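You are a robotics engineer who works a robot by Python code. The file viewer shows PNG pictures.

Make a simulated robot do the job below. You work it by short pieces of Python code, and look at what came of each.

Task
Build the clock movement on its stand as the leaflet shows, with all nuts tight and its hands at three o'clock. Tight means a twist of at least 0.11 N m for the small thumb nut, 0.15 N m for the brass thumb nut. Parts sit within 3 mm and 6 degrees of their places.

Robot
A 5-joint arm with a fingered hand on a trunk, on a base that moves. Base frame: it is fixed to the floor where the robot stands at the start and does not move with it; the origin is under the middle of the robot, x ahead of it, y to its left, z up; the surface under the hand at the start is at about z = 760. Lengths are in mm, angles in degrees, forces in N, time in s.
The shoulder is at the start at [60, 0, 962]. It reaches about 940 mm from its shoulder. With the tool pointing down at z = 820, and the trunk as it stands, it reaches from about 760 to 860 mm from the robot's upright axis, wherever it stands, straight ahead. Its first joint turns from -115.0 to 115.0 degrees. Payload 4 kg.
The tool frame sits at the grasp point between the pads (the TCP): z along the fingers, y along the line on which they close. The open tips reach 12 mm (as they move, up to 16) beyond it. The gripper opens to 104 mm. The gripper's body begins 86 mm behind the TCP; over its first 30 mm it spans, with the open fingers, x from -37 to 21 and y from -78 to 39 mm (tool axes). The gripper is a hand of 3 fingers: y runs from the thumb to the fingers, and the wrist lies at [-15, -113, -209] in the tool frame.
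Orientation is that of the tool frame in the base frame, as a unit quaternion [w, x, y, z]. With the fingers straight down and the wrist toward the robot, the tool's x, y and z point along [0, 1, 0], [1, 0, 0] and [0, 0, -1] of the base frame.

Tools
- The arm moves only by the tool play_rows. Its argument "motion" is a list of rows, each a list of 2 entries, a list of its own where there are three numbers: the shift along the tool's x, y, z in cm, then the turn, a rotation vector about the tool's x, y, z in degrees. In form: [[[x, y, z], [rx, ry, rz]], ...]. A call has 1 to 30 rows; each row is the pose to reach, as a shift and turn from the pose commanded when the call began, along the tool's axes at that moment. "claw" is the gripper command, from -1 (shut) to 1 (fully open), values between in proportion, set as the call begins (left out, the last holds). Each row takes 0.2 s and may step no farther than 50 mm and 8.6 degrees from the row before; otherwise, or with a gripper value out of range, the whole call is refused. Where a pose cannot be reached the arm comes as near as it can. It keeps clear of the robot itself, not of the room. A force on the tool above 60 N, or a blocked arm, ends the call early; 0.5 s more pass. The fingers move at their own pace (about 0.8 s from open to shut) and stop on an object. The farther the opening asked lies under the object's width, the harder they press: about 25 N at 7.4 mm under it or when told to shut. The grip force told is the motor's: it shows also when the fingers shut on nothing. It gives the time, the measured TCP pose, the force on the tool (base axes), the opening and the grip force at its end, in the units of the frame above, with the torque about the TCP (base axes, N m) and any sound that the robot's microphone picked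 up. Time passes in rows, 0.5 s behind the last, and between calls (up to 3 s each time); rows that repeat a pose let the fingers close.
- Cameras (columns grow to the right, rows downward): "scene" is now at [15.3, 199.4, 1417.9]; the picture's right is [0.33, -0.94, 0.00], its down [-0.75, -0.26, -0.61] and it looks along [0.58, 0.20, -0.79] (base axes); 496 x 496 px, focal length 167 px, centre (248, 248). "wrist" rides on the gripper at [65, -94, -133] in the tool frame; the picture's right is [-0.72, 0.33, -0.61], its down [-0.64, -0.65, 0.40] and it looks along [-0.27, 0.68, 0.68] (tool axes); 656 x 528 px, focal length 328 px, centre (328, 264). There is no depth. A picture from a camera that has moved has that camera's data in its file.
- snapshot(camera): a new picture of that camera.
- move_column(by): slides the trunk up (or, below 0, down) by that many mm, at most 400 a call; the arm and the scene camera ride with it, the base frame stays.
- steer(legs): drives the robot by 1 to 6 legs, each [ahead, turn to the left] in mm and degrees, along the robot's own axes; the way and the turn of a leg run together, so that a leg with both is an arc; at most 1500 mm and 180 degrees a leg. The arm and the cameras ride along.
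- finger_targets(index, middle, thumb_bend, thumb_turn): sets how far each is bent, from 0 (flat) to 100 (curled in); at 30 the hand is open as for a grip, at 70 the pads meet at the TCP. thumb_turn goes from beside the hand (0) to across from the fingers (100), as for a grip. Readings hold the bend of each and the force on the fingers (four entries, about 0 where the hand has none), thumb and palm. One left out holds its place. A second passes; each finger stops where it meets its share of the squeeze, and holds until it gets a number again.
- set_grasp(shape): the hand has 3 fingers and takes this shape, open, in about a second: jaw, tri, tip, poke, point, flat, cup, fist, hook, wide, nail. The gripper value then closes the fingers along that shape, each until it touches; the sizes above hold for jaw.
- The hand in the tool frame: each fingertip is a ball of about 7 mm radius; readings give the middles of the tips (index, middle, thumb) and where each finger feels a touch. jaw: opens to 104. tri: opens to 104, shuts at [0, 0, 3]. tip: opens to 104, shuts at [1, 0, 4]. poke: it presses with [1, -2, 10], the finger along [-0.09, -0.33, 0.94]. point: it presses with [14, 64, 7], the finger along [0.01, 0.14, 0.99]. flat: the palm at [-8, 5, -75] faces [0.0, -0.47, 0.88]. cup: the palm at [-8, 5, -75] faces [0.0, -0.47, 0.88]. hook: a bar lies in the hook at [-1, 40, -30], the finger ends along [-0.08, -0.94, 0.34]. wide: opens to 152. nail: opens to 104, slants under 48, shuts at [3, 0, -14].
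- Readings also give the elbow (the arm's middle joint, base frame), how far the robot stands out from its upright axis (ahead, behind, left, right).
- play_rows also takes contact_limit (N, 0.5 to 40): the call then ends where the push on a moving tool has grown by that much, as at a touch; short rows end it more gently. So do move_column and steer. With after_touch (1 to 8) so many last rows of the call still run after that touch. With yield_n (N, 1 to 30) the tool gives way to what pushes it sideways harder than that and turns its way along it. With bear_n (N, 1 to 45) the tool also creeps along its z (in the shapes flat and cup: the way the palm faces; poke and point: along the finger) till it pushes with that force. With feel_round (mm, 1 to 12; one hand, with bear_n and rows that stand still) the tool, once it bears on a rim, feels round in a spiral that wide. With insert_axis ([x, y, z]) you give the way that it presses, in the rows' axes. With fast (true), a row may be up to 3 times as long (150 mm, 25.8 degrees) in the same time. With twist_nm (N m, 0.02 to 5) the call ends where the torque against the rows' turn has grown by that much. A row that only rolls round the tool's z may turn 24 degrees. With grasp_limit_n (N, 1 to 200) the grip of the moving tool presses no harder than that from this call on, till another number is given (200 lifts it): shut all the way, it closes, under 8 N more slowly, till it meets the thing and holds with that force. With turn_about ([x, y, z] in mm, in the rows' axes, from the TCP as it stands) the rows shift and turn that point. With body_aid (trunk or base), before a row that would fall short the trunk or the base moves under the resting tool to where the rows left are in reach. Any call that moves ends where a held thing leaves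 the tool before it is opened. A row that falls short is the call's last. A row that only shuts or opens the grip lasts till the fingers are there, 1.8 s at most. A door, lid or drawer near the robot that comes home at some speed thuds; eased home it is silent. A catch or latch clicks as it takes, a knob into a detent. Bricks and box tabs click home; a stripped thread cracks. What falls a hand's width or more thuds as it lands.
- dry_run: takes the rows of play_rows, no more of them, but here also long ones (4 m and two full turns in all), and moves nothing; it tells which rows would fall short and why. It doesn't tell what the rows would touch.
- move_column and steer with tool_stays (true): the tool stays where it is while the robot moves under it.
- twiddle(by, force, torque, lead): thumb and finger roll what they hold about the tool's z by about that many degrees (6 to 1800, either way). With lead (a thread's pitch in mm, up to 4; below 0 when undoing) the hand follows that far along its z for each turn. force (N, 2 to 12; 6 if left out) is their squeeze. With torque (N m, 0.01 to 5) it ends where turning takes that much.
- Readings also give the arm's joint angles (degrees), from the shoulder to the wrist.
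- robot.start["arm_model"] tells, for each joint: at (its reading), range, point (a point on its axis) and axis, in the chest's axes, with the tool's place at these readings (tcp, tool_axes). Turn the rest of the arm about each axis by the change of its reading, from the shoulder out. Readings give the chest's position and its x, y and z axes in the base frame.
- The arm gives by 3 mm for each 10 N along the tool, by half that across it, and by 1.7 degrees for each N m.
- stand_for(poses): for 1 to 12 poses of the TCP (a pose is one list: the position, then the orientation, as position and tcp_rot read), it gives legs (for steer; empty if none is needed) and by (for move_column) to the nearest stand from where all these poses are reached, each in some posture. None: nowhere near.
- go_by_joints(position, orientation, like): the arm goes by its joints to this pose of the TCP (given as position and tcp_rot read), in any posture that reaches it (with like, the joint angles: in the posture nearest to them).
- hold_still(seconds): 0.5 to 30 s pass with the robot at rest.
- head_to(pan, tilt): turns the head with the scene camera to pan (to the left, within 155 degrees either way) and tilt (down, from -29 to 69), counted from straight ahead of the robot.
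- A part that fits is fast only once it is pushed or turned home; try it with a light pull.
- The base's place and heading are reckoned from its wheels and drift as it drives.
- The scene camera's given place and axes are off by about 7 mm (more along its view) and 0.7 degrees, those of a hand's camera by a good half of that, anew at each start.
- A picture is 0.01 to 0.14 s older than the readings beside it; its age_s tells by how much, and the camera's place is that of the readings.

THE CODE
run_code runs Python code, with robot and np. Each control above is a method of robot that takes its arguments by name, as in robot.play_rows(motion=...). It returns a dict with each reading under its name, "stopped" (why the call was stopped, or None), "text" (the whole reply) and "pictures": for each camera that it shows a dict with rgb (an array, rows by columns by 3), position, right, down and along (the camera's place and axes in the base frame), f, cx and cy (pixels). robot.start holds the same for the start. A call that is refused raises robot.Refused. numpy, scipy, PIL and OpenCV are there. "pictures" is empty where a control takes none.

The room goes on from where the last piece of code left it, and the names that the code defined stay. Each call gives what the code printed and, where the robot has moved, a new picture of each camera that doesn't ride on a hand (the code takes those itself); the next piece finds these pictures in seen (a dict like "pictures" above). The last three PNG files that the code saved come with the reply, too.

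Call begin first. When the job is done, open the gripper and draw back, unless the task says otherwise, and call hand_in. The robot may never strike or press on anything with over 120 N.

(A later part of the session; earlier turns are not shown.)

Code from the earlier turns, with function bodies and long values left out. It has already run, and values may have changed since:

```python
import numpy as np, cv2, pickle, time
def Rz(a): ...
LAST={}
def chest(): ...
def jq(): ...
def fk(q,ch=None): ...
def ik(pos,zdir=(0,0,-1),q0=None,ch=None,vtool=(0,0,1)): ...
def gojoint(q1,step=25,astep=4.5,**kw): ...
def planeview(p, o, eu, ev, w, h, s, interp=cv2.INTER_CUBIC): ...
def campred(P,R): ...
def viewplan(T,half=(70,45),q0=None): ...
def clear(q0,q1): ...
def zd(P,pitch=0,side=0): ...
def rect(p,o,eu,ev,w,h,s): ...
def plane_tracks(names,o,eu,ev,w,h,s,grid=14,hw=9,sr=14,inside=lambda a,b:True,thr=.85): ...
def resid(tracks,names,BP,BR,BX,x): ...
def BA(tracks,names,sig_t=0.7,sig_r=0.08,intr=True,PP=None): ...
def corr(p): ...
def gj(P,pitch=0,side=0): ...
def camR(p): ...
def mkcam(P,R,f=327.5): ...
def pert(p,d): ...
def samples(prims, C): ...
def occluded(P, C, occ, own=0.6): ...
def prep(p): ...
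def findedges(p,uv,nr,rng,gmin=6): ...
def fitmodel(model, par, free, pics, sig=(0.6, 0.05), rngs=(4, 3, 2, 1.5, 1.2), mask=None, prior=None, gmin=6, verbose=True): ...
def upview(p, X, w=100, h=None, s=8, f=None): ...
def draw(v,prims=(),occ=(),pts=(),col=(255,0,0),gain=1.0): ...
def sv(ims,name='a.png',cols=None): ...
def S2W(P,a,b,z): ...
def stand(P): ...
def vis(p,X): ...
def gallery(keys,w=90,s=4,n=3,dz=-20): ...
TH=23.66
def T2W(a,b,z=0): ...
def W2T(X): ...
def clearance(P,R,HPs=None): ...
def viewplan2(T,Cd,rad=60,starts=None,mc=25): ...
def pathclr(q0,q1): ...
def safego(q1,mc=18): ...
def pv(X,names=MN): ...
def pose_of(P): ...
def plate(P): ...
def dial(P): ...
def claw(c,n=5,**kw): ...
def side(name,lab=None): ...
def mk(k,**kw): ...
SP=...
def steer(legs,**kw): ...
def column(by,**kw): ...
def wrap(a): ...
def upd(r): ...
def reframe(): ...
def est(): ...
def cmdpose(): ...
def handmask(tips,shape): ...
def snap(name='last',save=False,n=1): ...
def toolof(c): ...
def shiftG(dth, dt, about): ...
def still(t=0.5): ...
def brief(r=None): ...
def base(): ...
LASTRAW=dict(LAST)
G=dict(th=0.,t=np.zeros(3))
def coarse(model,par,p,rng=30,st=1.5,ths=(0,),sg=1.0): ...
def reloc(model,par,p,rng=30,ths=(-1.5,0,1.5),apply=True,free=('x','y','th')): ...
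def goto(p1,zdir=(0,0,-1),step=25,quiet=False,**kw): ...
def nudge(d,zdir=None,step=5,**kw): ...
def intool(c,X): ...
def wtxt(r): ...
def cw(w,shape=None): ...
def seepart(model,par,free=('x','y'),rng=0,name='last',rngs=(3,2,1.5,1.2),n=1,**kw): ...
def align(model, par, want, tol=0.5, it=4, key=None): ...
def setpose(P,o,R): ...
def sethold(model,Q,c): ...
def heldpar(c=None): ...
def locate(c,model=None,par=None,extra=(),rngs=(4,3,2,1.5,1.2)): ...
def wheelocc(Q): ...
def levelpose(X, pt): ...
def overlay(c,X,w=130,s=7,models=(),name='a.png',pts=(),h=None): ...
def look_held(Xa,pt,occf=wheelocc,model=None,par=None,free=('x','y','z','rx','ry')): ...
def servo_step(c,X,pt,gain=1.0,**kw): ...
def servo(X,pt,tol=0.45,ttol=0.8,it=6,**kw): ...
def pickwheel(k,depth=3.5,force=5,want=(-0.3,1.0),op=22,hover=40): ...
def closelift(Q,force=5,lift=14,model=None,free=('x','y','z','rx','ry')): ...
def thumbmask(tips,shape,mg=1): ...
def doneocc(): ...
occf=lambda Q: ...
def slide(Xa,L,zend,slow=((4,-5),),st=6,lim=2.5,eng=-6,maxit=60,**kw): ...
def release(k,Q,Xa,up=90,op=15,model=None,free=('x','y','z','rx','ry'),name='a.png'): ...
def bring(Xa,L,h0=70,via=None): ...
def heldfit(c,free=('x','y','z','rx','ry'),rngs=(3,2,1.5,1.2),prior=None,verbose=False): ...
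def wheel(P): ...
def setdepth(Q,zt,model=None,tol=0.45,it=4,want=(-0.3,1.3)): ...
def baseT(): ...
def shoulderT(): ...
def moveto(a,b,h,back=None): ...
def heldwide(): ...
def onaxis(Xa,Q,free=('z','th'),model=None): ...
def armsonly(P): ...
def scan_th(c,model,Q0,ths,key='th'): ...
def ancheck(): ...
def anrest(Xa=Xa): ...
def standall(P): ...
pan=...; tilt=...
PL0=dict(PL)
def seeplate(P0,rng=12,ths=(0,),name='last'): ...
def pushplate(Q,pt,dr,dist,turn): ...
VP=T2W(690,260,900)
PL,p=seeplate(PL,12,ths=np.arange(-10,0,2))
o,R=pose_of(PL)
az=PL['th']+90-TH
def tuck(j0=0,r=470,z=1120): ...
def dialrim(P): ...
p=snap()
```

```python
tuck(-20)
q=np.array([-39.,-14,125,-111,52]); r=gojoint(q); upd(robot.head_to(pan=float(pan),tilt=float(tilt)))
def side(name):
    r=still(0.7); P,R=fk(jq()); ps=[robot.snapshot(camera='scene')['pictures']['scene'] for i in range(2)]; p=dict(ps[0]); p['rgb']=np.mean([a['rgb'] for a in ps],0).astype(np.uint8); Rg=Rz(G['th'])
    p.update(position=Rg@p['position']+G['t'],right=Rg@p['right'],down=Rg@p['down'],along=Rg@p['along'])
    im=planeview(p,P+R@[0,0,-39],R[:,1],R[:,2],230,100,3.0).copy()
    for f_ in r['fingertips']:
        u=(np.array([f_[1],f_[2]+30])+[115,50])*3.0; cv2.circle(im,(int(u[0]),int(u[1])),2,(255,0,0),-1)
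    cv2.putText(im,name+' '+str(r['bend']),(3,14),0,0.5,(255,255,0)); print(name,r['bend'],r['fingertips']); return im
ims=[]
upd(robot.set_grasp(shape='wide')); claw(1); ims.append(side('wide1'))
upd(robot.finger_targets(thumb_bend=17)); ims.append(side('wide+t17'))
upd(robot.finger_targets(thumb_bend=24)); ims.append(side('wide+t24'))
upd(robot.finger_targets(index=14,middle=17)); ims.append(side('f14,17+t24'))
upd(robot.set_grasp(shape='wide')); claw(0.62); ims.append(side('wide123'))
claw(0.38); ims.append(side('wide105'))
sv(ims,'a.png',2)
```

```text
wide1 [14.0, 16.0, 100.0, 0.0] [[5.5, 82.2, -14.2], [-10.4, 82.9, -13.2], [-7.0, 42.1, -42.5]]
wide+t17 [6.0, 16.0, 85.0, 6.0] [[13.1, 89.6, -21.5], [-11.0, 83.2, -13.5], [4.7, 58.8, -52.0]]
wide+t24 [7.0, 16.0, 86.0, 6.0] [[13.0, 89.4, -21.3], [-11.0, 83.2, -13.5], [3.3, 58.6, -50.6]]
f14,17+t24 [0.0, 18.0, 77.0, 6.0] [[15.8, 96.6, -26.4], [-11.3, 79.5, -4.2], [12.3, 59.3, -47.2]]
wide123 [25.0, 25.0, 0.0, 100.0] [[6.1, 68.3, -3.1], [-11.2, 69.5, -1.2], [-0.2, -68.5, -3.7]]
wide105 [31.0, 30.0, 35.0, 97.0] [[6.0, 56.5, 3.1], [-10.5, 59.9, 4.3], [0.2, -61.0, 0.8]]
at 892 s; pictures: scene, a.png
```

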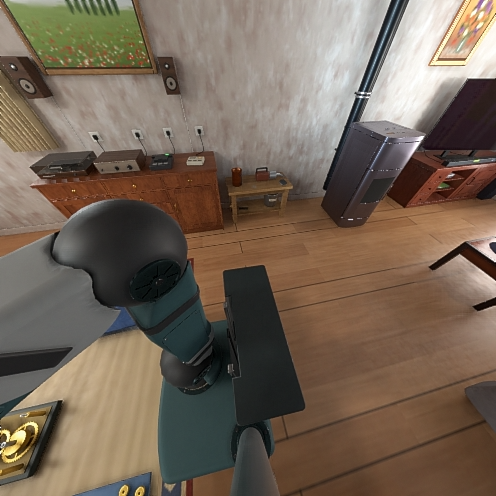

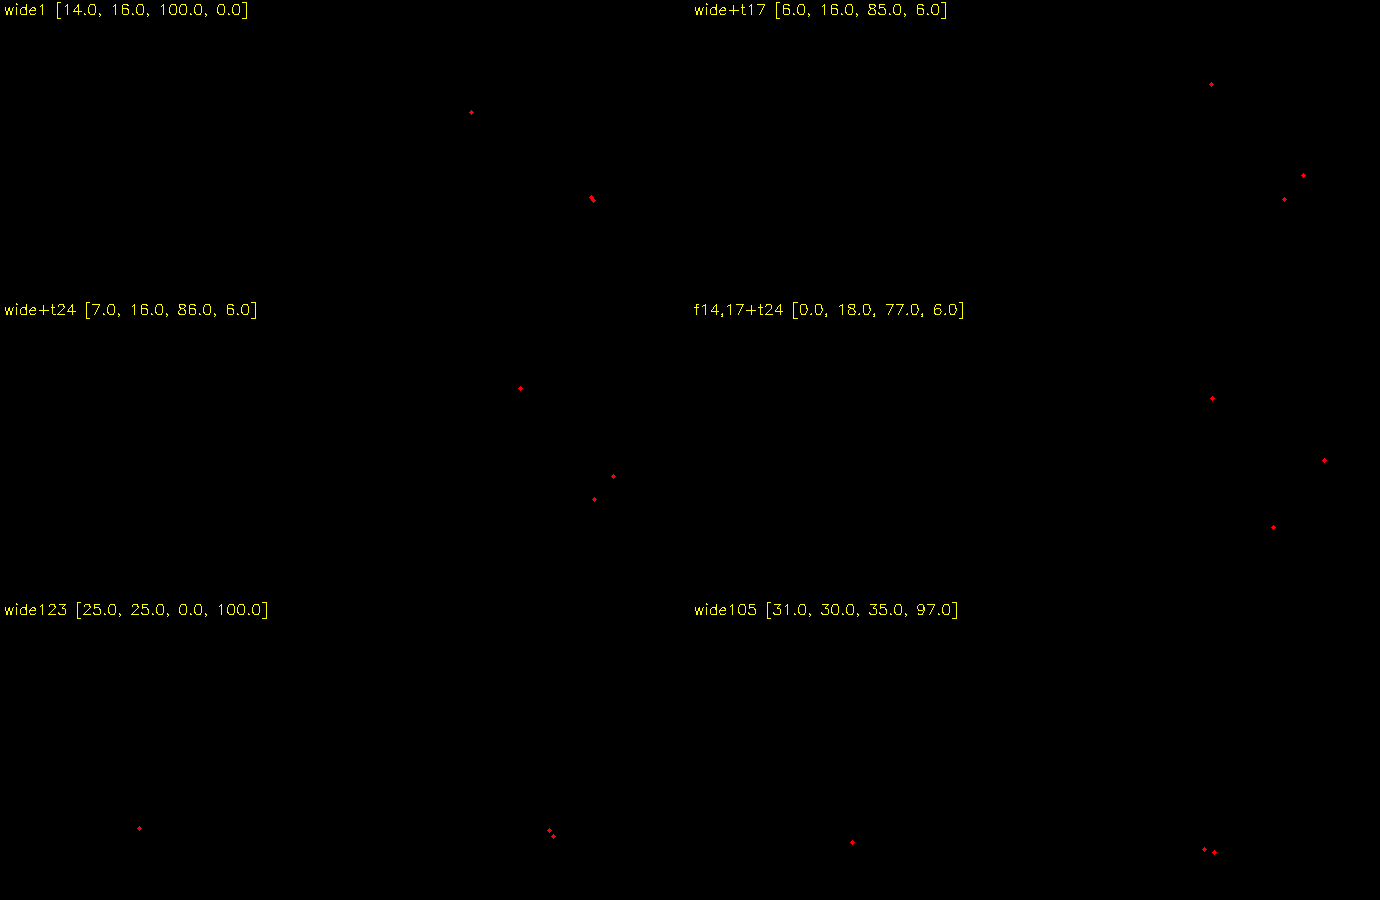

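```python
upd(robot.head_to(pan=4,tilt=0))
ims=[]
upd(robot.set_grasp(shape='wide')); claw(1); ims.append(side('wide1'))
upd(robot.finger_targets(thumb_bend=17)); ims.append(side('wide+t17'))
upd(robot.finger_targets(thumb_bend=24)); ims.append(side('wide+t24'))
upd(robot.finger_targets(index=14,middle=17)); ims.append(side('f14,17+t24'))
upd(robot.set_grasp(shape='wide')); claw(0.84); ims.append(side('wide140'))
claw(0.38); ims.append(side('wide105'))
sv(ims,'a.png',2)
```

```text
wide1 [14.0, 16.0, 0.0, 100.0] [[6.1, 82.4, -13.6], [-11.0, 83.3, -13.3], [1.3, -83.4, -15.3]]
wide+t17 [14.0, 16.0, 25.0, 100.0] [[6.1, 82.4, -13.6], [-11.0, 83.3, -13.3], [-11.0, -69.5, -2.7]]
wide+t24 [14.0, 16.0, 25.0, 100.0] [[6.1, 82.4, -13.6], [-11.0, 83.3, -13.3], [-15.1, -62.9, -1.4]]
f14,17+t24 [17.0, 19.0, 23.0, 100.0] [[9.2, 77.8, -8.2], [-11.3, 77.9, -6.0], [-16.8, -60.4, -1.4]]
wide140 [19.0, 20.0, 0.0, 100.0] [[5.8, 77.4, -9.3], [-10.6, 77.0, -8.3], [0.3, -78.4, -9.4]]
wide105 [31.0, 30.0, 33.0, 97.0] [[5.9, 59.1, 2.6], [-11.3, 60.3, 3.8], [-0.1, -60.0, 0.5]]
at 911 s; pictures: scene, a.png
```

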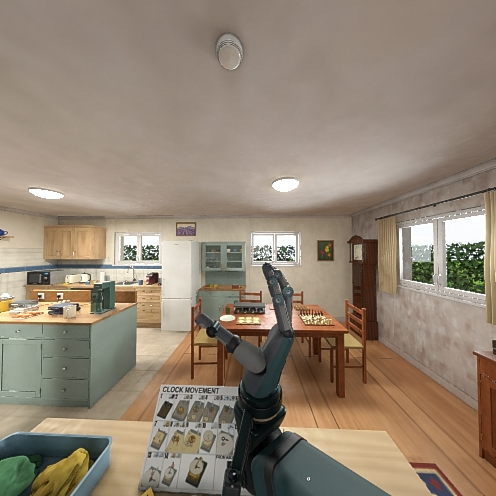

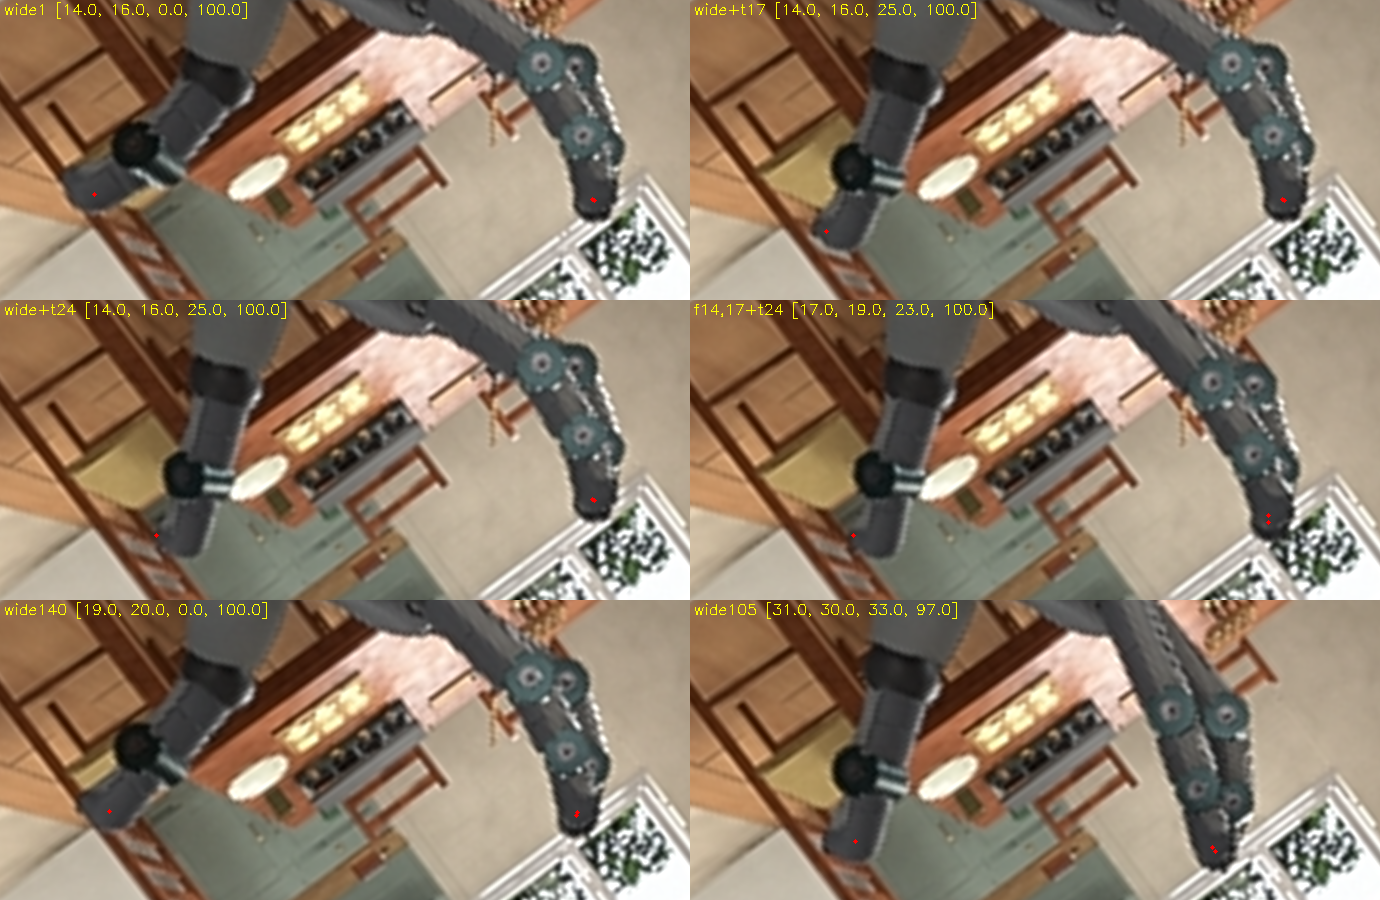

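```python
claw(1,3,grasp_limit_n=200); upd(robot.head_to(pan=35,tilt=50))
gojoint(np.array([-39.,0,95,48,0])); 
o,R=pose_of(PL); goto(o+R@[0,-60,140],quiet=True)
PL,p=seeplate(PL,8); o,R=pose_of(PL)
def plate_in_tool(Q,p):
    P,Rt=toolof(p); o,R=pose_of(Q); M=Rt.T@R; print('plate centre in tool',Rt.T@(o-P),'b axis',M[:,1].round(3),'up',M[:,2].round(3)); return Rt.T@(o-P),M
def tool_for(Q,want,pitch):
    o,R=pose_of(Q); X=o.copy()
    for i in range(3):
        z=zd(X,pitch); q,e=ik(X,z); X=o-fk(q)[1]@np.array(want,float)
    return X,z
WANT=np.array([-1.5,1.5,-10.0])
X,z=tool_for(PL,WANT,3.5); goto(X+[0,0,45],z,step=15); PL,p=seeplate(PL,4); plate_in_tool(PL,p); print(LAST['fingertips'])
overlay(p,pose_of(PL)[0],300,3,[plate(PL)]);
```

```text
plate shift [-3.21  1.46  0.  ] th -40.7 med 0.07
t927 T [714.6 365.7 820.3] yaw 49.6 z [0.034, 0.045, -0.998] F [-0.3, -0.7, 0.3] M [0.01, 0.02, -0.01] w 151.7 gf 0.1 stop None {}
plate shift [-2.77  2.14  0.  ] th -40.7 med 0.21
plate centre in tool [-2.73 -1.29 35.22] b axis [-0.01  1.    0.06] up [ 0.    0.06 -1.  ]
[[5.9, 82.1, -13.2], [-11.4, 82.8, -12.8], [1.0, -84.2, -15.3]]
at 928 s; pictures: scene, a.png
```

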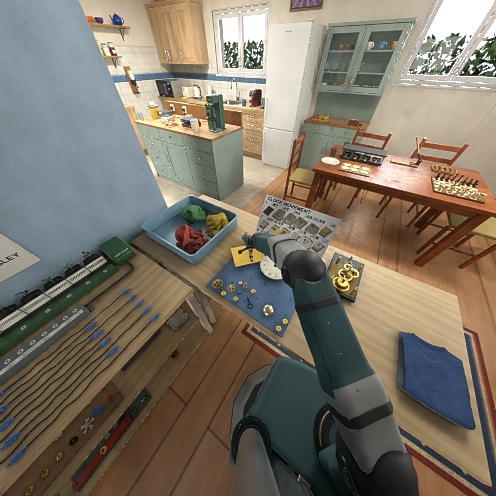

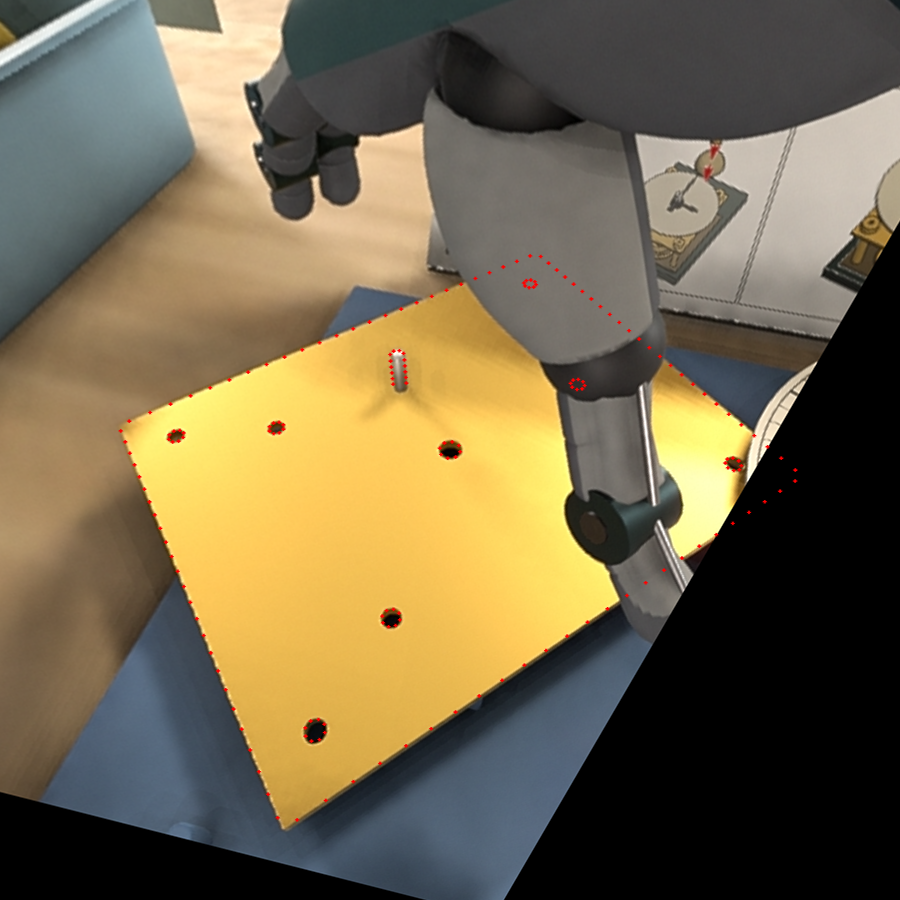

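```python
WANT=np.array([-1.5,1.5,-10.5]); PIT=-3.5
X,z=tool_for(PL,WANT,PIT); goto(X+[0,0,18],z,step=10,quiet=True)
def servo_plate(want,it=3,tol=0.8,dz=0,lim=3):
    global PL
    for i in range(it):
        still(); p=snap(n=1); PL,cs=fitmodel(plate,PL,['x','y','th','z'],[p],sig=None,rngs=(4,3,2,1.5,1.2),prior=dict(z=0.5),verbose=False); t,M=plate_in_tool(PL,p)
        d=toolof(p)[1]@(t-want)+[0,0,dz]
        if np.linalg.norm(d)<tol or i==it-1: break
        r=nudge(d*(1 if np.linalg.norm(d)>3 else 0.8),step=3,contact_limit=lim)
        if r['stopped']: break
    return p
p=servo_plate(WANT,dz=18)
p=servo_plate(WANT)
p=servo_plate(WANT+[0,3.7,0]); print(wtxt(LASTRAW))
overlay(p,pose_of(PL)[0],300,3,[plate(PL)]);
```

```text
plate centre in tool [-1.5   0.77  6.7 ] b axis [-0.01  1.   -0.06] up [-0.   -0.06 -1.  ]
plate centre in tool [-1.23  2.23  7.26] b axis [-0.01  1.   -0.06] up [-0.   -0.06 -1.  ]
plate centre in tool [-1.21  1.85  7.07] b axis [-0.01  1.   -0.06] up [-0.   -0.06 -1.  ]
plate centre in tool [-1.49  1.98 -9.73] b axis [-0.01  1.   -0.06] up [-0.   -0.06 -1.  ]
plate centre in tool [-1.77  2.1  -9.94] b axis [-0.01  1.   -0.06] up [-0.   -0.06 -1.  ]
plate centre in tool [ -1.82   2.13 -10.04] b axis [-0.01  1.   -0.06] up [-0.   -0.06 -1.  ]
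plate centre in tool [ -2.15   5.75 -10.31] b axis [-0.01  1.   -0.06] up [-0.   -0.06 -1.  ]
plate centre in tool [ -2.14   5.78 -10.32] b axis [-0.01  1.   -0.06] up [-0.   -0.06 -1.  ]
['ft_force: [1.0, 0.1, -0.2]', 'mean force: [0.29, 0.67, 0.43]', 'moment: [0.01, 0.02, 0.0]', 'grip_width: 151.7', 'grip_force: 0.0', 'shape: wide', 'bend: [14.0, 16.0, 0.0, 100.0]', 'finger forces: [0.5, 0.0, 0.0, 0.1, 0.0, 0.0]', 'fingertips: [[5.5, 83.2, -14.1], [-11.4, 82.8, -12.8], [1.0, -84.2, -15.3]]', 'touch: [[5.9, 75.5, -15.8], -, -]']
at 937 s; pictures: scene, a.png
```

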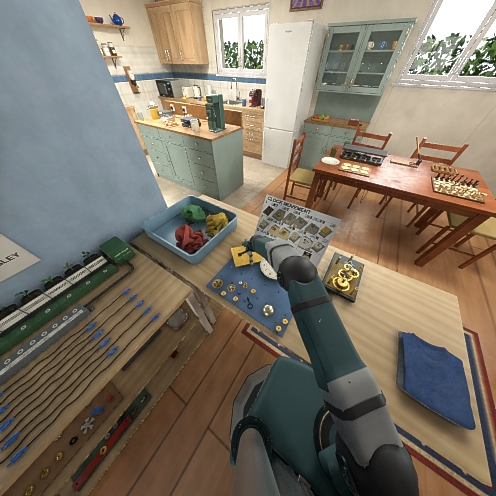

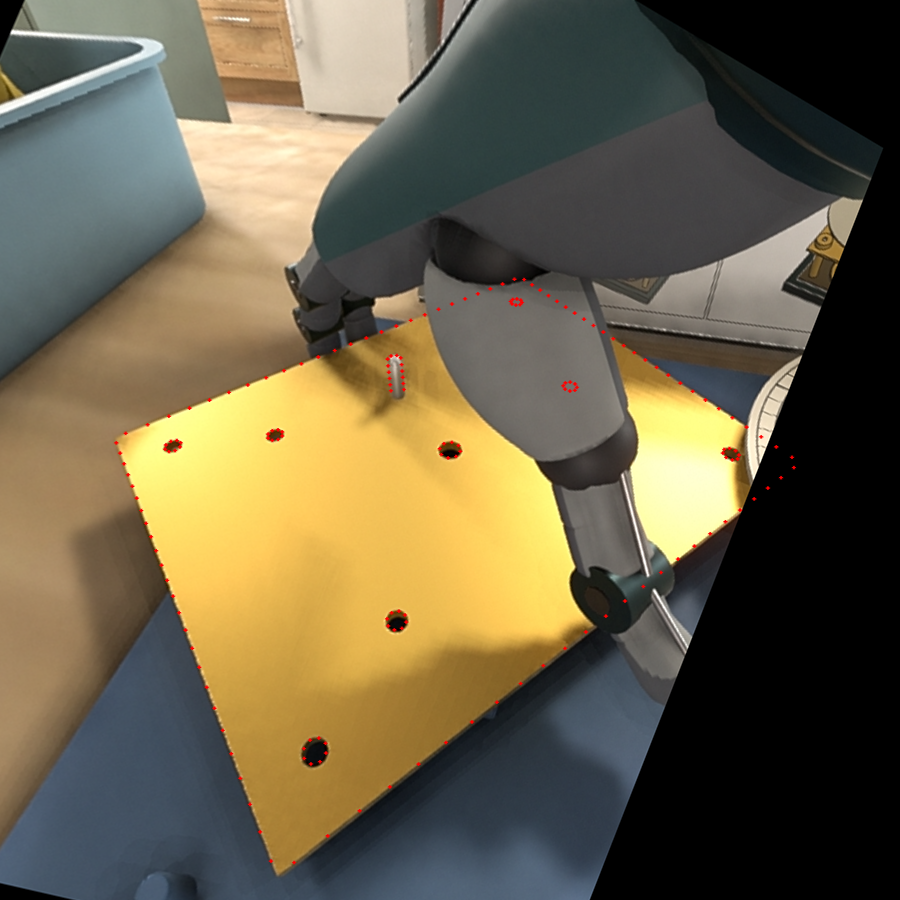

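```python
def fing(**kw):
    r=upd(robot.finger_targets(**kw)); print(kw,'->',r['bend'],'ff',r['finger forces'],'gf',r['grip_force'],'tips',r['fingertips'],'touch',r.get('touch'),'F',r['ft_force'],r['stopped']); return r
F0=np.array(still(2)['mean force'])
fing(thumb_bend=10,thumb_turn=100)
fing(thumb_bend=20,thumb_turn=100)
fing(thumb_bend=32,thumb_turn=100)
still(1); print(wtxt(LASTRAW)); p=snap()
PL,cs=fitmodel(plate,dict(PL,rx=0,ry=0),['x','y','th','z','rx','ry'],[p],sig=None,rngs=(5,4,3,2,1.5,1.2),prior=dict(z=1)); t,M=plate_in_tool(PL,p)
overlay(p,pose_of(PL)[0],300,3,[plate(PL)]);
```

```text
{'thumb_bend': 10, 'thumb_turn': 100} -> [14.0, 16.0, 12.0, 96.0] ff [0.4, 0.1, 0.0, 0.0, 0.1, 0.1] gf 0.2 tips [[5.5, 83.2, -14.1], [-11.4, 82.8, -12.8], [1.0, -74.8, -5.2]] touch [[7.4, 76.4, -15.8], None, None] F [-0.5, 0.3, 0.0] None
{'thumb_bend': 20, 'thumb_turn': 100} -> [12.0, 14.0, 14.0, 99.0] ff [3.5, 2.6, 0.0, 0.1, 11.8, 0.0] gf 8.7 tips [[6.0, 84.7, -15.9], [-10.2, 84.5, -14.6], [3.2, -68.1, -2.3]] touch [[5.6, 79.6, -14.8], [-11.6, 80.4, -14.5], [2.5, -60.4, -4.7]] F [1.7, -4.2, 5.6] None
{'thumb_bend': 32, 'thumb_turn': 100} -> [11.0, 14.0, 19.0, 98.0] ff [3.2, 2.5, 0.0, 0.1, 10.1, 0.0] gf 7.4 tips [[6.0, 84.7, -15.9], [-10.9, 86.1, -14.0], [2.6, -67.4, -1.7]] touch [[6.2, 80.9, -14.9], [-11.0, 80.4, -13.6], [2.9, -58.7, -4.2]] F [1.1, -2.3, 4.6] None
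['ft_force: [2.7, -3.4, 4.8]', 'mean force: [2.34, -3.26, 4.36]', 'moment: [-0.36, 0.18, 0.18]', 'grip_width: 138.7', 'grip_force: 8.5', 'shape: fingers', 'bend: [11.0, 14.0, 19.0, 96.0]', 'finger forces: [3.6, 2.6, 0.1, 0.1, 10.3, 0.0]', 'fingertips: [[6.0, 84.7, -15.9], [-10.9, 86.1, -14.0], [2.8, -67.6, -1.2]]', 'touch: [[5.6, 80.3, -14.9], [-10.5, 79.5, -14.4], [3.0, -58.9, -5.0]]']
n 123 med 0.14 x=511.72(0.04) y=625.61(0.06) th=-17.41(0.04) z=785.49(0.08) rx=0.25(0.08) ry=0.10(0.12)
plate centre in tool [-1.41  9.86 -8.84] b axis [-0.02  1.   -0.07] up [-0.01 -0.07 -1.  ]
at 943 s; pictures: scene, a.png
```

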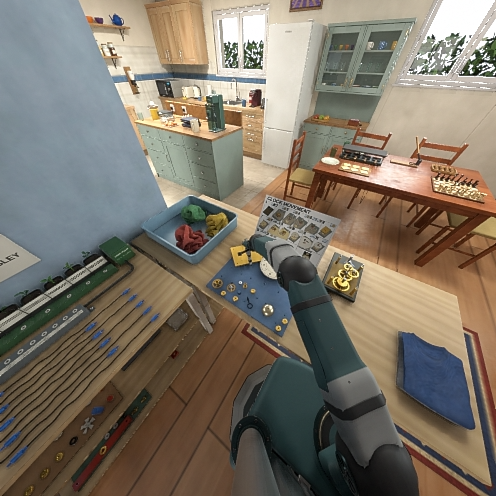

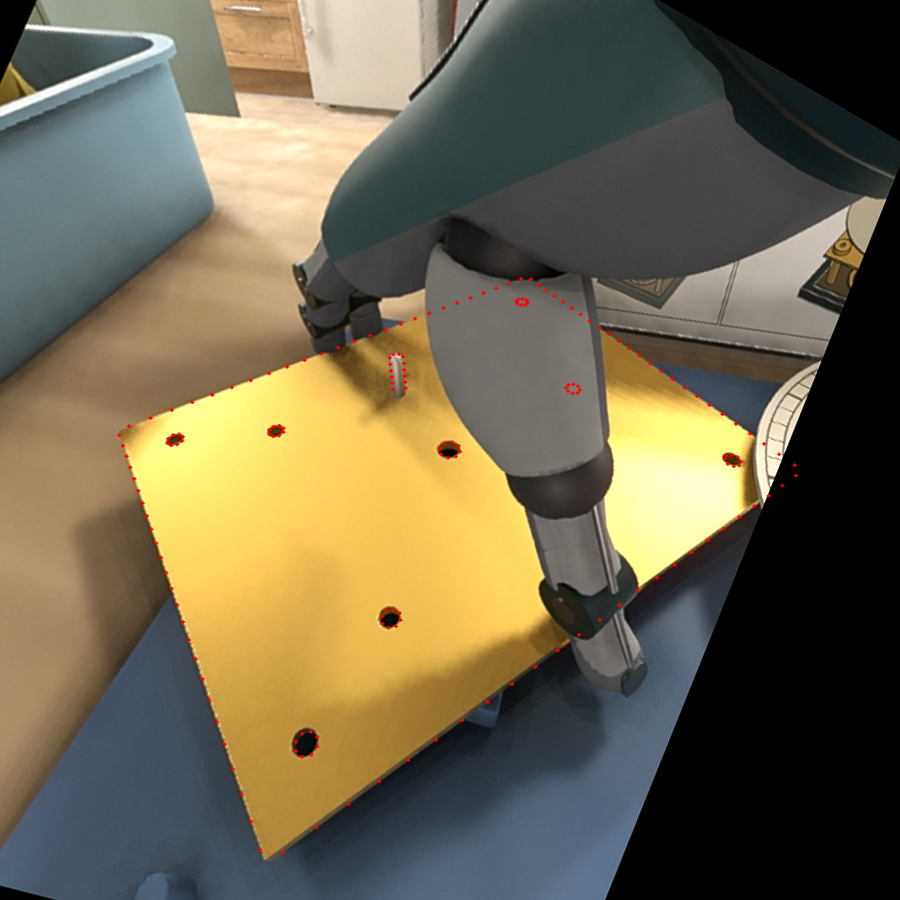

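```python
fing(index=35,middle=35,thumb_bend=45,thumb_turn=100)
fing(index=60,middle=60,thumb_bend=60)
still(1); print(wtxt(LASTRAW)); p=snap()
PL,cs=fitmodel(plate,PL,['x','y','th','z','rx','ry'],[p],sig=None,rngs=(6,5,4,3,2,1.5,1.2),prior=dict(z=1)); t,M=plate_in_tool(PL,p)
overlay(p,pose_of(PL)[0],300,3,[plate(PL)]);
```

```text
{'index': 35, 'middle': 35, 'thumb_bend': 45, 'thumb_turn': 100} -> [11.0, 15.0, 19.0, 98.0] ff [3.5, 1.6, 0.0, 0.1, 7.7, 0.0] gf 6.9 tips [[6.7, 84.7, -13.9], [-10.7, 85.0, -10.2], [1.0, -67.9, -2.4]] touch [[6.9, 79.4, -13.3], [-10.8, 79.8, -11.1], [1.9, -59.8, -5.2]] F [-1.3, -2.9, 5.6] None
{'index': 60, 'middle': 60, 'thumb_bend': 60} -> [11.0, 16.0, 12.0, 100.0] ff [4.0, 9.9, 0.0, 0.1, 11.0, 0.0] gf 12.6 tips [[6.6, 83.8, -12.5], [-10.6, 83.2, -7.1], [1.0, -67.9, -2.4]] touch [[7.3, 78.8, -11.7], [-10.7, 79.1, -7.4], [1.0, -60.6, -4.4]] F [-0.6, 2.5, 5.4] None
['ft_force: [-0.2, 1.1, 5.9]', 'mean force: [-0.37, 2.1, 5.39]', 'moment: [-0.07, 0.01, -0.07]', 'grip_width: 137.8', 'grip_force: 12.9', 'shape: fingers', 'bend: [11.0, 16.0, 11.0, 100.0]', 'finger forces: [4.2, 10.0, 0.1, 0.0, 11.1, 0.0]', 'fingertips: [[6.6, 83.8, -12.5], [-10.6, 83.2, -7.1], [1.0, -67.9, -2.4]]', 'touch: [[6.9, 79.6, -11.4], [-11.5, 78.8, -8.6], [0.4, -60.5, -3.8]]']
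n 122 med 0.13 x=511.47(0.04) y=626.65(0.06) th=-17.41(0.04) z=785.62(0.08) rx=-0.06(0.09) ry=0.14(0.12)
plate centre in tool [-1.25  8.85 -6.68] b axis [-0.01  1.   -0.06] up [-0.   -0.06 -1.  ]
at 945 s; pictures: scene, a.png
```

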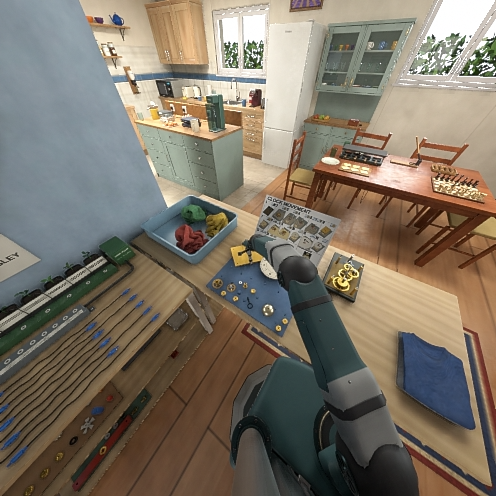

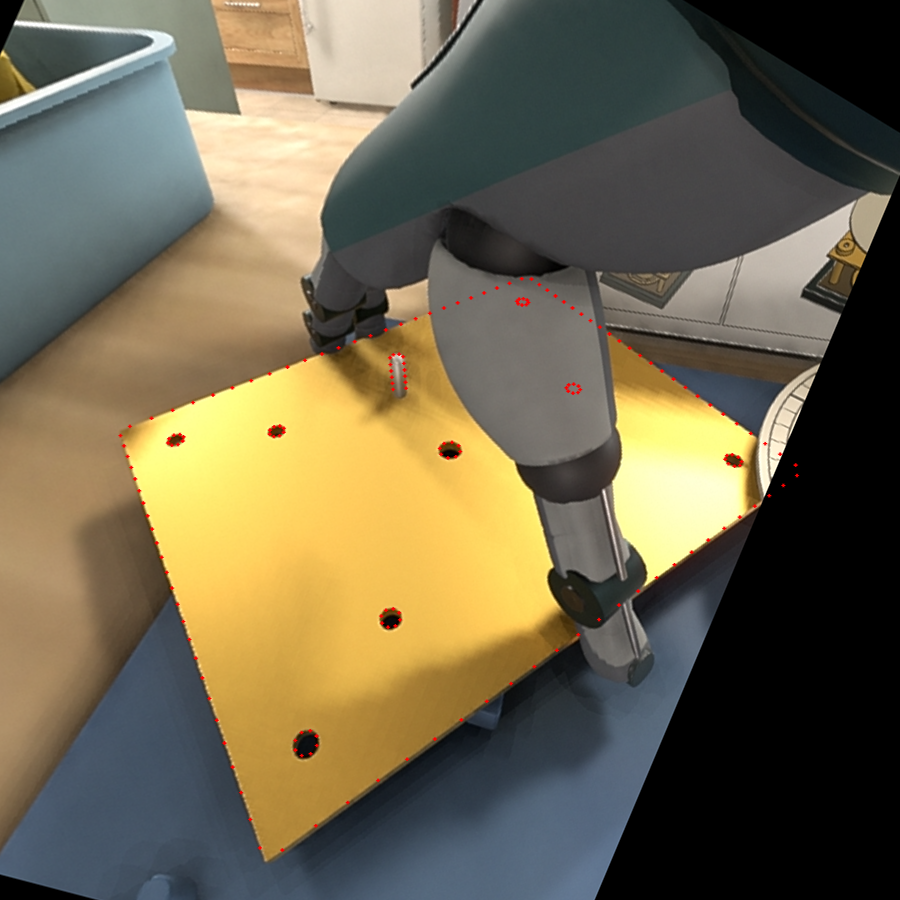

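```python
def platestate(verbose=True,rngs=(5,4,3,2,1.5,1.2)):
    global PL
    p=snap(); PL,cs=fitmodel(plate,PL,['x','y','th','z','rx','ry'],[p],sig=None,rngs=rngs,prior=dict(z=3,rx=3,ry=3),verbose=False)
    P,Rt=toolof(p); o,R=pose_of(PL); M=Rt.T@R; up=Rz(-PL['th'])@R[:,2]
    print('z %.1f'%PL['z'],'tilt(a,b)',np.degrees(up[:2]),'in tool',Rt.T@(o-P),'F',np.array(LAST['mean force']),'ff',[LAST['finger forces'][i] for i in(0,1,4)],'med %.2f'%fitmodel.med); return p
for i in range(8):
    nudge([0,0,1.5]); still(0.8); p=platestate()
    if PL['z']>787.5: break
print(wtxt(LASTRAW))
```

```text
z 784.9 tilt(a,b) [0.11 0.06] in tool [-1.49  8.83 -6.3 ] F [0.62 1.71 4.11] ff [3.9, 9.8, 10.8] med 0.16
z 785.2 tilt(a,b) [0.09 0.12] in tool [-1.52  8.85 -5.82] F [0.44 2.41 3.08] ff [3.8, 10.0, 10.6] med 0.18
z 785.0 tilt(a,b) [0.12 0.18] in tool [-1.7   8.81 -5.62] F [1.26 2.15 2.18] ff [3.7, 10.2, 10.3] med 0.15
z 784.8 tilt(a,b) [0.1  0.21] in tool [-1.84  8.69 -4.33] F [1.58 2.17 0.96] ff [3.3, 9.4, 10.0] med 0.17
z 785.0 tilt(a,b) [0.09 0.16] in tool [-1.7   8.39 -3.38] F [0.81 1.48 0.63] ff [2.8, 8.4, 9.8] med 0.16
z 785.4 tilt(a,b) [0.12 0.16] in tool [-1.85  8.23 -2.91] F [ 1.08  1.24 -0.36] ff [2.5, 8.3, 9.6] med 0.16
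z 784.1 tilt(a,b) [-0.66 -1.26] in tool [-1.12  8.13  3.74] F [0.69 2.52 4.18] ff [1.7, 4.0, 5.7] med 0.18
z 783.8 tilt(a,b) [-0.67 -1.23] in tool [-0.94  8.06  4.19] F [0.81 2.85 3.08] ff [1.0, 3.7, 4.7] med 0.16
['ft_force: [0.2, 3.5, 2.6]', 'mean force: [0.81, 2.85, 3.08]', 'moment: [-0.34, 0.12, -0.02]', 'grip_width: 124.4', 'grip_force: 4.8', 'shape: fingers', 'bend: [16.0, 20.0, 33.0, 100.0]', 'finger forces: [1.0, 3.7, 0.0, 0.1, 4.7, 0.1]', 'fingertips: [[7.8, 77.1, -7.8], [-12.8, 76.1, -4.7], [-1.8, -60.4, 1.0]]', 'touch: [[8.1, 71.8, -6.1], [-11.5, 71.3, -4.6], [-2.3, -60.7, 6.9]]']
at 956 s; pictures: scene
```

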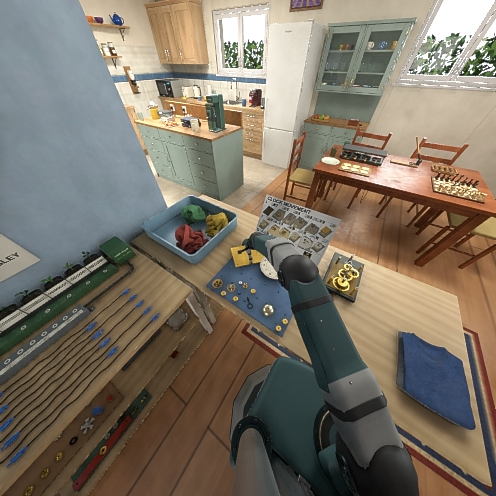

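```python
r=upd(robot.set_grasp(shape='wide')); claw(1,3); print(LAST['fingertips']); nudge([0,0,40],step=8); still(); 
PL=dict(PL,z=785.5,rx=0,ry=0); p=platestate(rngs=(8,6,5,4,3,2,1.5,1.2)); print(W2T(pose_of(PL)[0]-pose_of(PL0)[0]),PL['th']-PL0['th'])
overlay(p,pose_of(PL)[0],300,3,[plate(PL)]);
```

```text
[[5.8, 83.0, -13.9], [-10.8, 83.5, -12.5], [0.5, -83.9, -16.1]]
z 785.0 tilt(a,b) [0.03 0.1 ] in tool [-1.19  5.75 40.95] F [ 0.01 -0.04 -0.02] ff [0.0, 0.0, 0.0] med 0.13
[-4.94  0.39 -0.56] -40.98900180936866
at 959 s; pictures: scene, a.png
```

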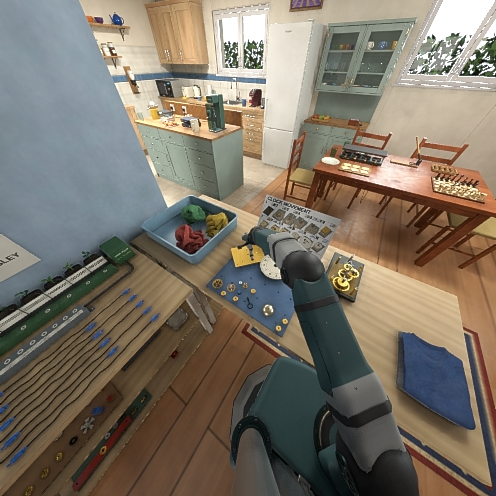

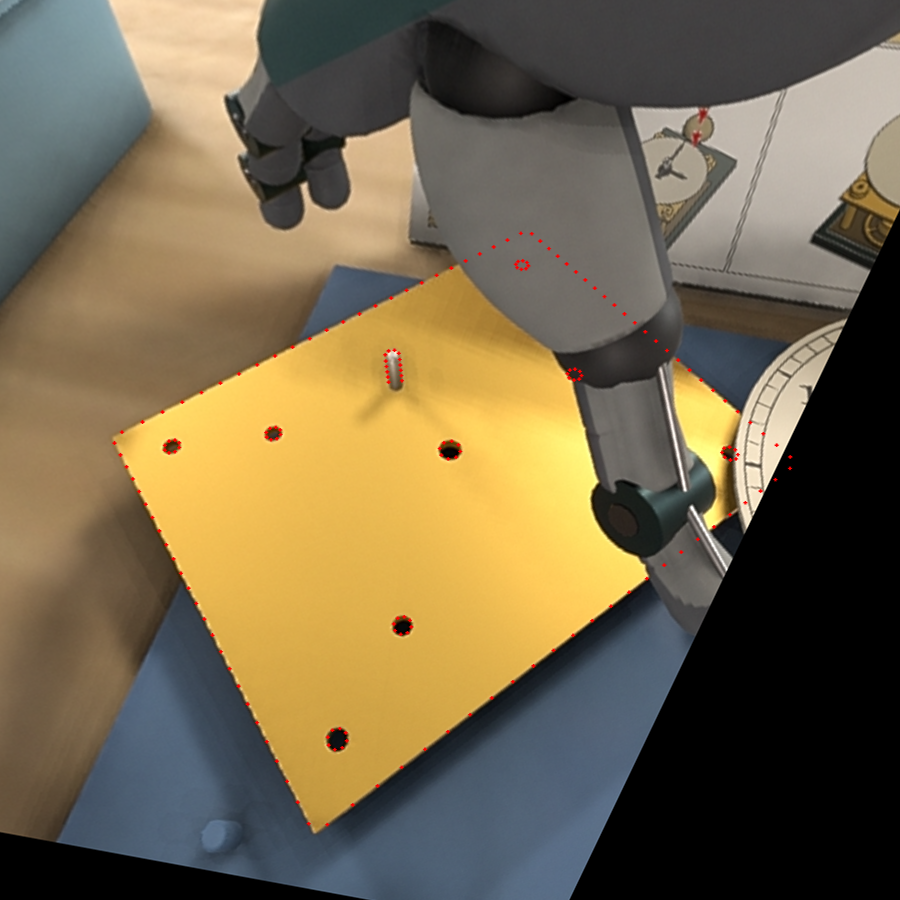

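```python
claw(cw(119),4); still(); print(LAST['fingertips'])
PL=dict(PL,rx=0,ry=0)
WANT=np.array([-11.0,17.7,9.0]); PIT=8.4
X,z=tool_for(PL,WANT,PIT); goto(X+[0,0,40],z,step=10,quiet=True); goto(X+[0,0,16],z,step=10,quiet=True)
p=servo_plate(WANT,dz=16,it=2)
p=servo_plate(WANT,it=4,tol=0.7); print(wtxt(LASTRAW))
P,Rt=toolof(p); o,R=pose_of(PL); print('stud in tool',Rt.T@(o+R@[0,33,10]-P))
overlay(p,o+R@[0,33,10],120,7,[plate(PL)],pts=[P+Rt@f for f in LAST['fingertips']]);
```

```text
[[6.3, 66.2, -1.5], [-11.0, 67.4, -0.4], [-0.9, -67.3, -2.9]]
plate centre in tool [-12.48  15.78  24.47] b axis [-0.02  0.99  0.15] up [ 0.01  0.15 -0.99]
plate centre in tool [-11.55  15.73  25.23] b axis [-0.02  0.99  0.15] up [ 0.01  0.15 -0.99]
plate centre in tool [-11.53  15.72  25.2 ] b axis [-0.02  0.99  0.15] up [ 0.01  0.15 -0.99]
plate centre in tool [-9.58 17.81  8.1 ] b axis [-0.02  0.99  0.15] up [ 0.    0.15 -0.99]
plate centre in tool [-11.01  17.97   9.97] b axis [-0.02  0.99  0.15] up [ 0.    0.15 -0.99]
plate centre in tool [-11.06  18.04   8.69] b axis [-0.02  0.99  0.15] up [ 0.    0.15 -0.99]
['ft_force: [-0.1, -0.1, 0.6]', 'mean force: [-0.42, 0.26, -0.22]', 'moment: [-0.04, 0.0, 0.0]', 'grip_width: 121.2', 'grip_force: 0.0', 'shape: wide', 'bend: [27.0, 26.0, 4.0, 98.0]', 'finger forces: [0.1, 0.0, 0.1, 0.0, 0.0, 0.1]', 'fingertips: [[6.3, 66.2, -1.5], [-11.0, 67.4, -0.4], [-0.9, -67.3, -2.9]]']
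stud in tool [-11.72  52.15   3.62]
at 971 s; pictures: scene, a.png
```

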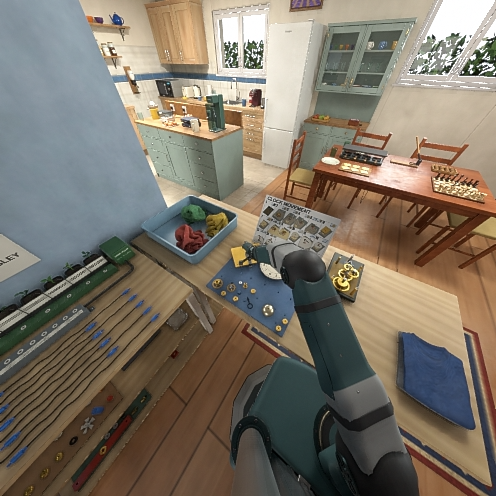

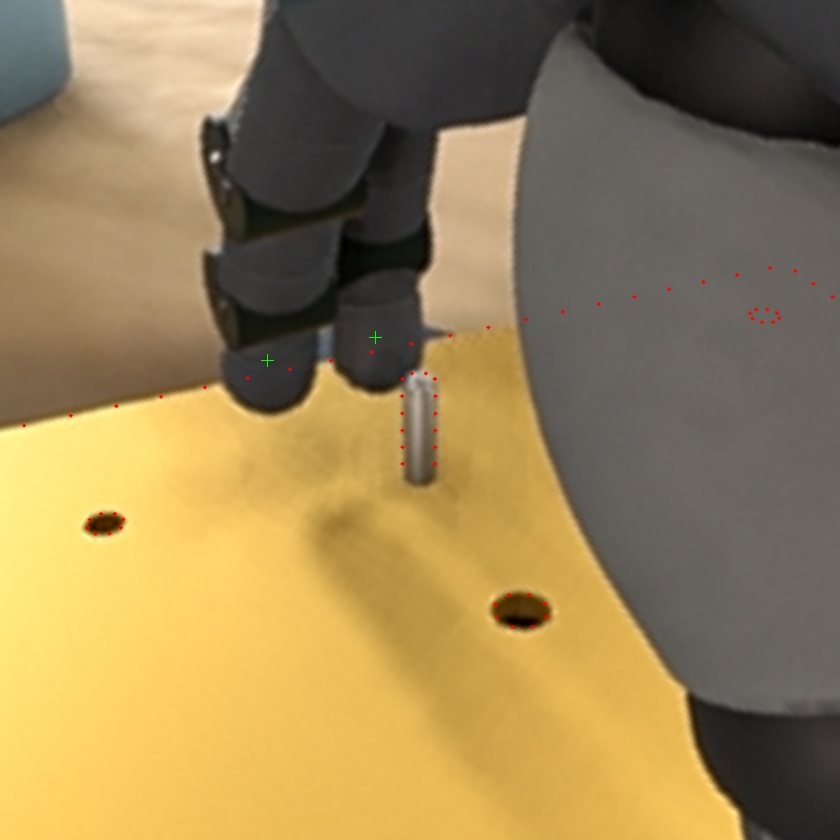

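```python
def hand():
    L_=LAST; print('w',L_['grip_width'],'gf',L_['grip_force'],'ff',[L_['finger forces'][i] for i in(0,1,4)],'tips',L_['fingertips'],'touch',L_.get('touch'),'F',L_.get('mean force'),'M',L_['moment'])
for w in (110,104,99,94):
    claw(cw(w),6); hand()
p=platestate(); P,Rt=toolof(p); o,R=pose_of(PL); print('stud in tool',Rt.T@(o+R@[0,33,10]-P))
overlay(p,o+R@[0,33,10],120,7,[plate(PL)],pts=[P+Rt@f for f in LAST['fingertips']]);
```

```text
w 110.7 gf 0.2 ff [0.0, 0.1, 0.0] tips [[5.6, 60.9, 1.5], [-10.5, 62.4, 3.4], [-0.3, -62.7, 0.0]] touch None F [0.03, -0.01, 0.09] M [-0.01, -0.01, 0.0]
w 101.5 gf 1.1 ff [0.1, 4.0, 2.5] tips [[5.7, 51.5, 5.4], [-11.2, 60.7, 4.0], [-0.4, -58.2, 2.0]] touch [None, [-12.0, 55.7, 2.4], [-0.2, -49.9, -1.8]] F [-0.11, -0.12, 0.96] M [-0.12, 0.09, 0.06]
w 100.6 gf 5.0 ff [1.0, 5.2, 5.1] tips [[4.7, 46.9, 5.5], [-11.2, 60.3, 3.2], [0.6, -56.6, 1.6]] touch [[5.2, 45.9, 11.8], [-11.7, 54.5, 2.5], [1.3, -49.8, -2.9]] F [-0.02, 0.78, 2.11] M [-0.09, 0.0, 0.08]
w 92.9 gf 0.1 ff [0.0, 0.0, 0.0] tips [[5.7, 53.9, 4.2], [-11.4, 54.9, 4.2], [0.0, -54.6, 2.7]] touch None F [-0.78, -1.03, 2.6] M [-0.01, 0.01, 0.03]
z 784.6 tilt(a,b) [-0.68 -0.51] in tool [-12.33  18.18   9.17] F [-0.78 -1.03  2.6 ] ff [0.0, 0.0, 0.0] med 0.08
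stud in tool [-15.18  52.12   3.77]
at 978 s; pictures: scene, a.png
```

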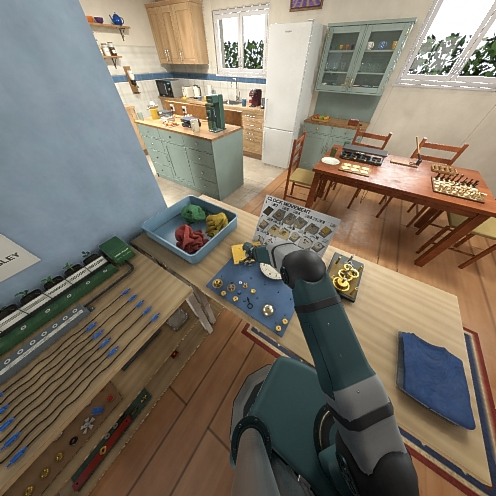

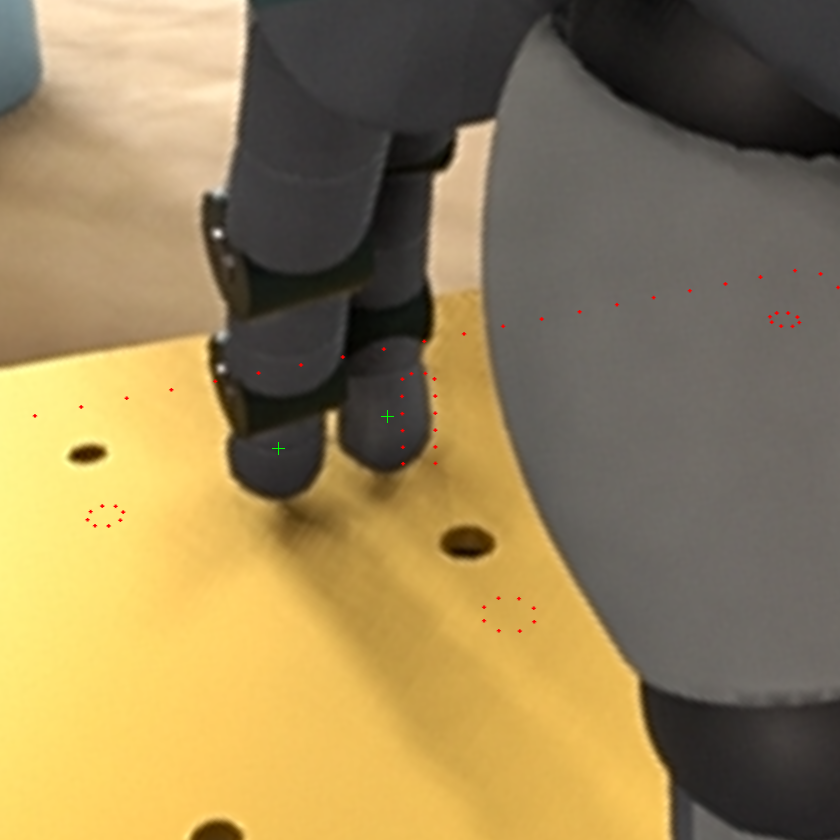

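```python
nudge([0,0,25],step=5); goto(pose_of(PL)[0]+pose_of(PL)[1]@[0,-50,130],quiet=True); still()
PL=dict(PL,z=785.5,rx=0,ry=0); PL,p=seeplate(PL,21,ths=np.arange(-8,9,2)); p=platestate()
o,R=pose_of(PL); print('far corner T',W2T(o+R@[90,70,0]))
overlay(p,pose_of(PL)[0],330,3,[plate(PL)]);
```

```text
plate shift [ 7.7  10.06 -0.03] th -45.0 med 0.08
z 785.6 tilt(a,b) [-0.08  0.04] in tool [ -8.02  66.97 129.15] F [-0.07 -0.26 -0.29] ff [0.1, 0.0, 0.0] med 0.07
far corner T [841.07 358.64 785.67]
at 982 s; pictures: scene, a.png
```

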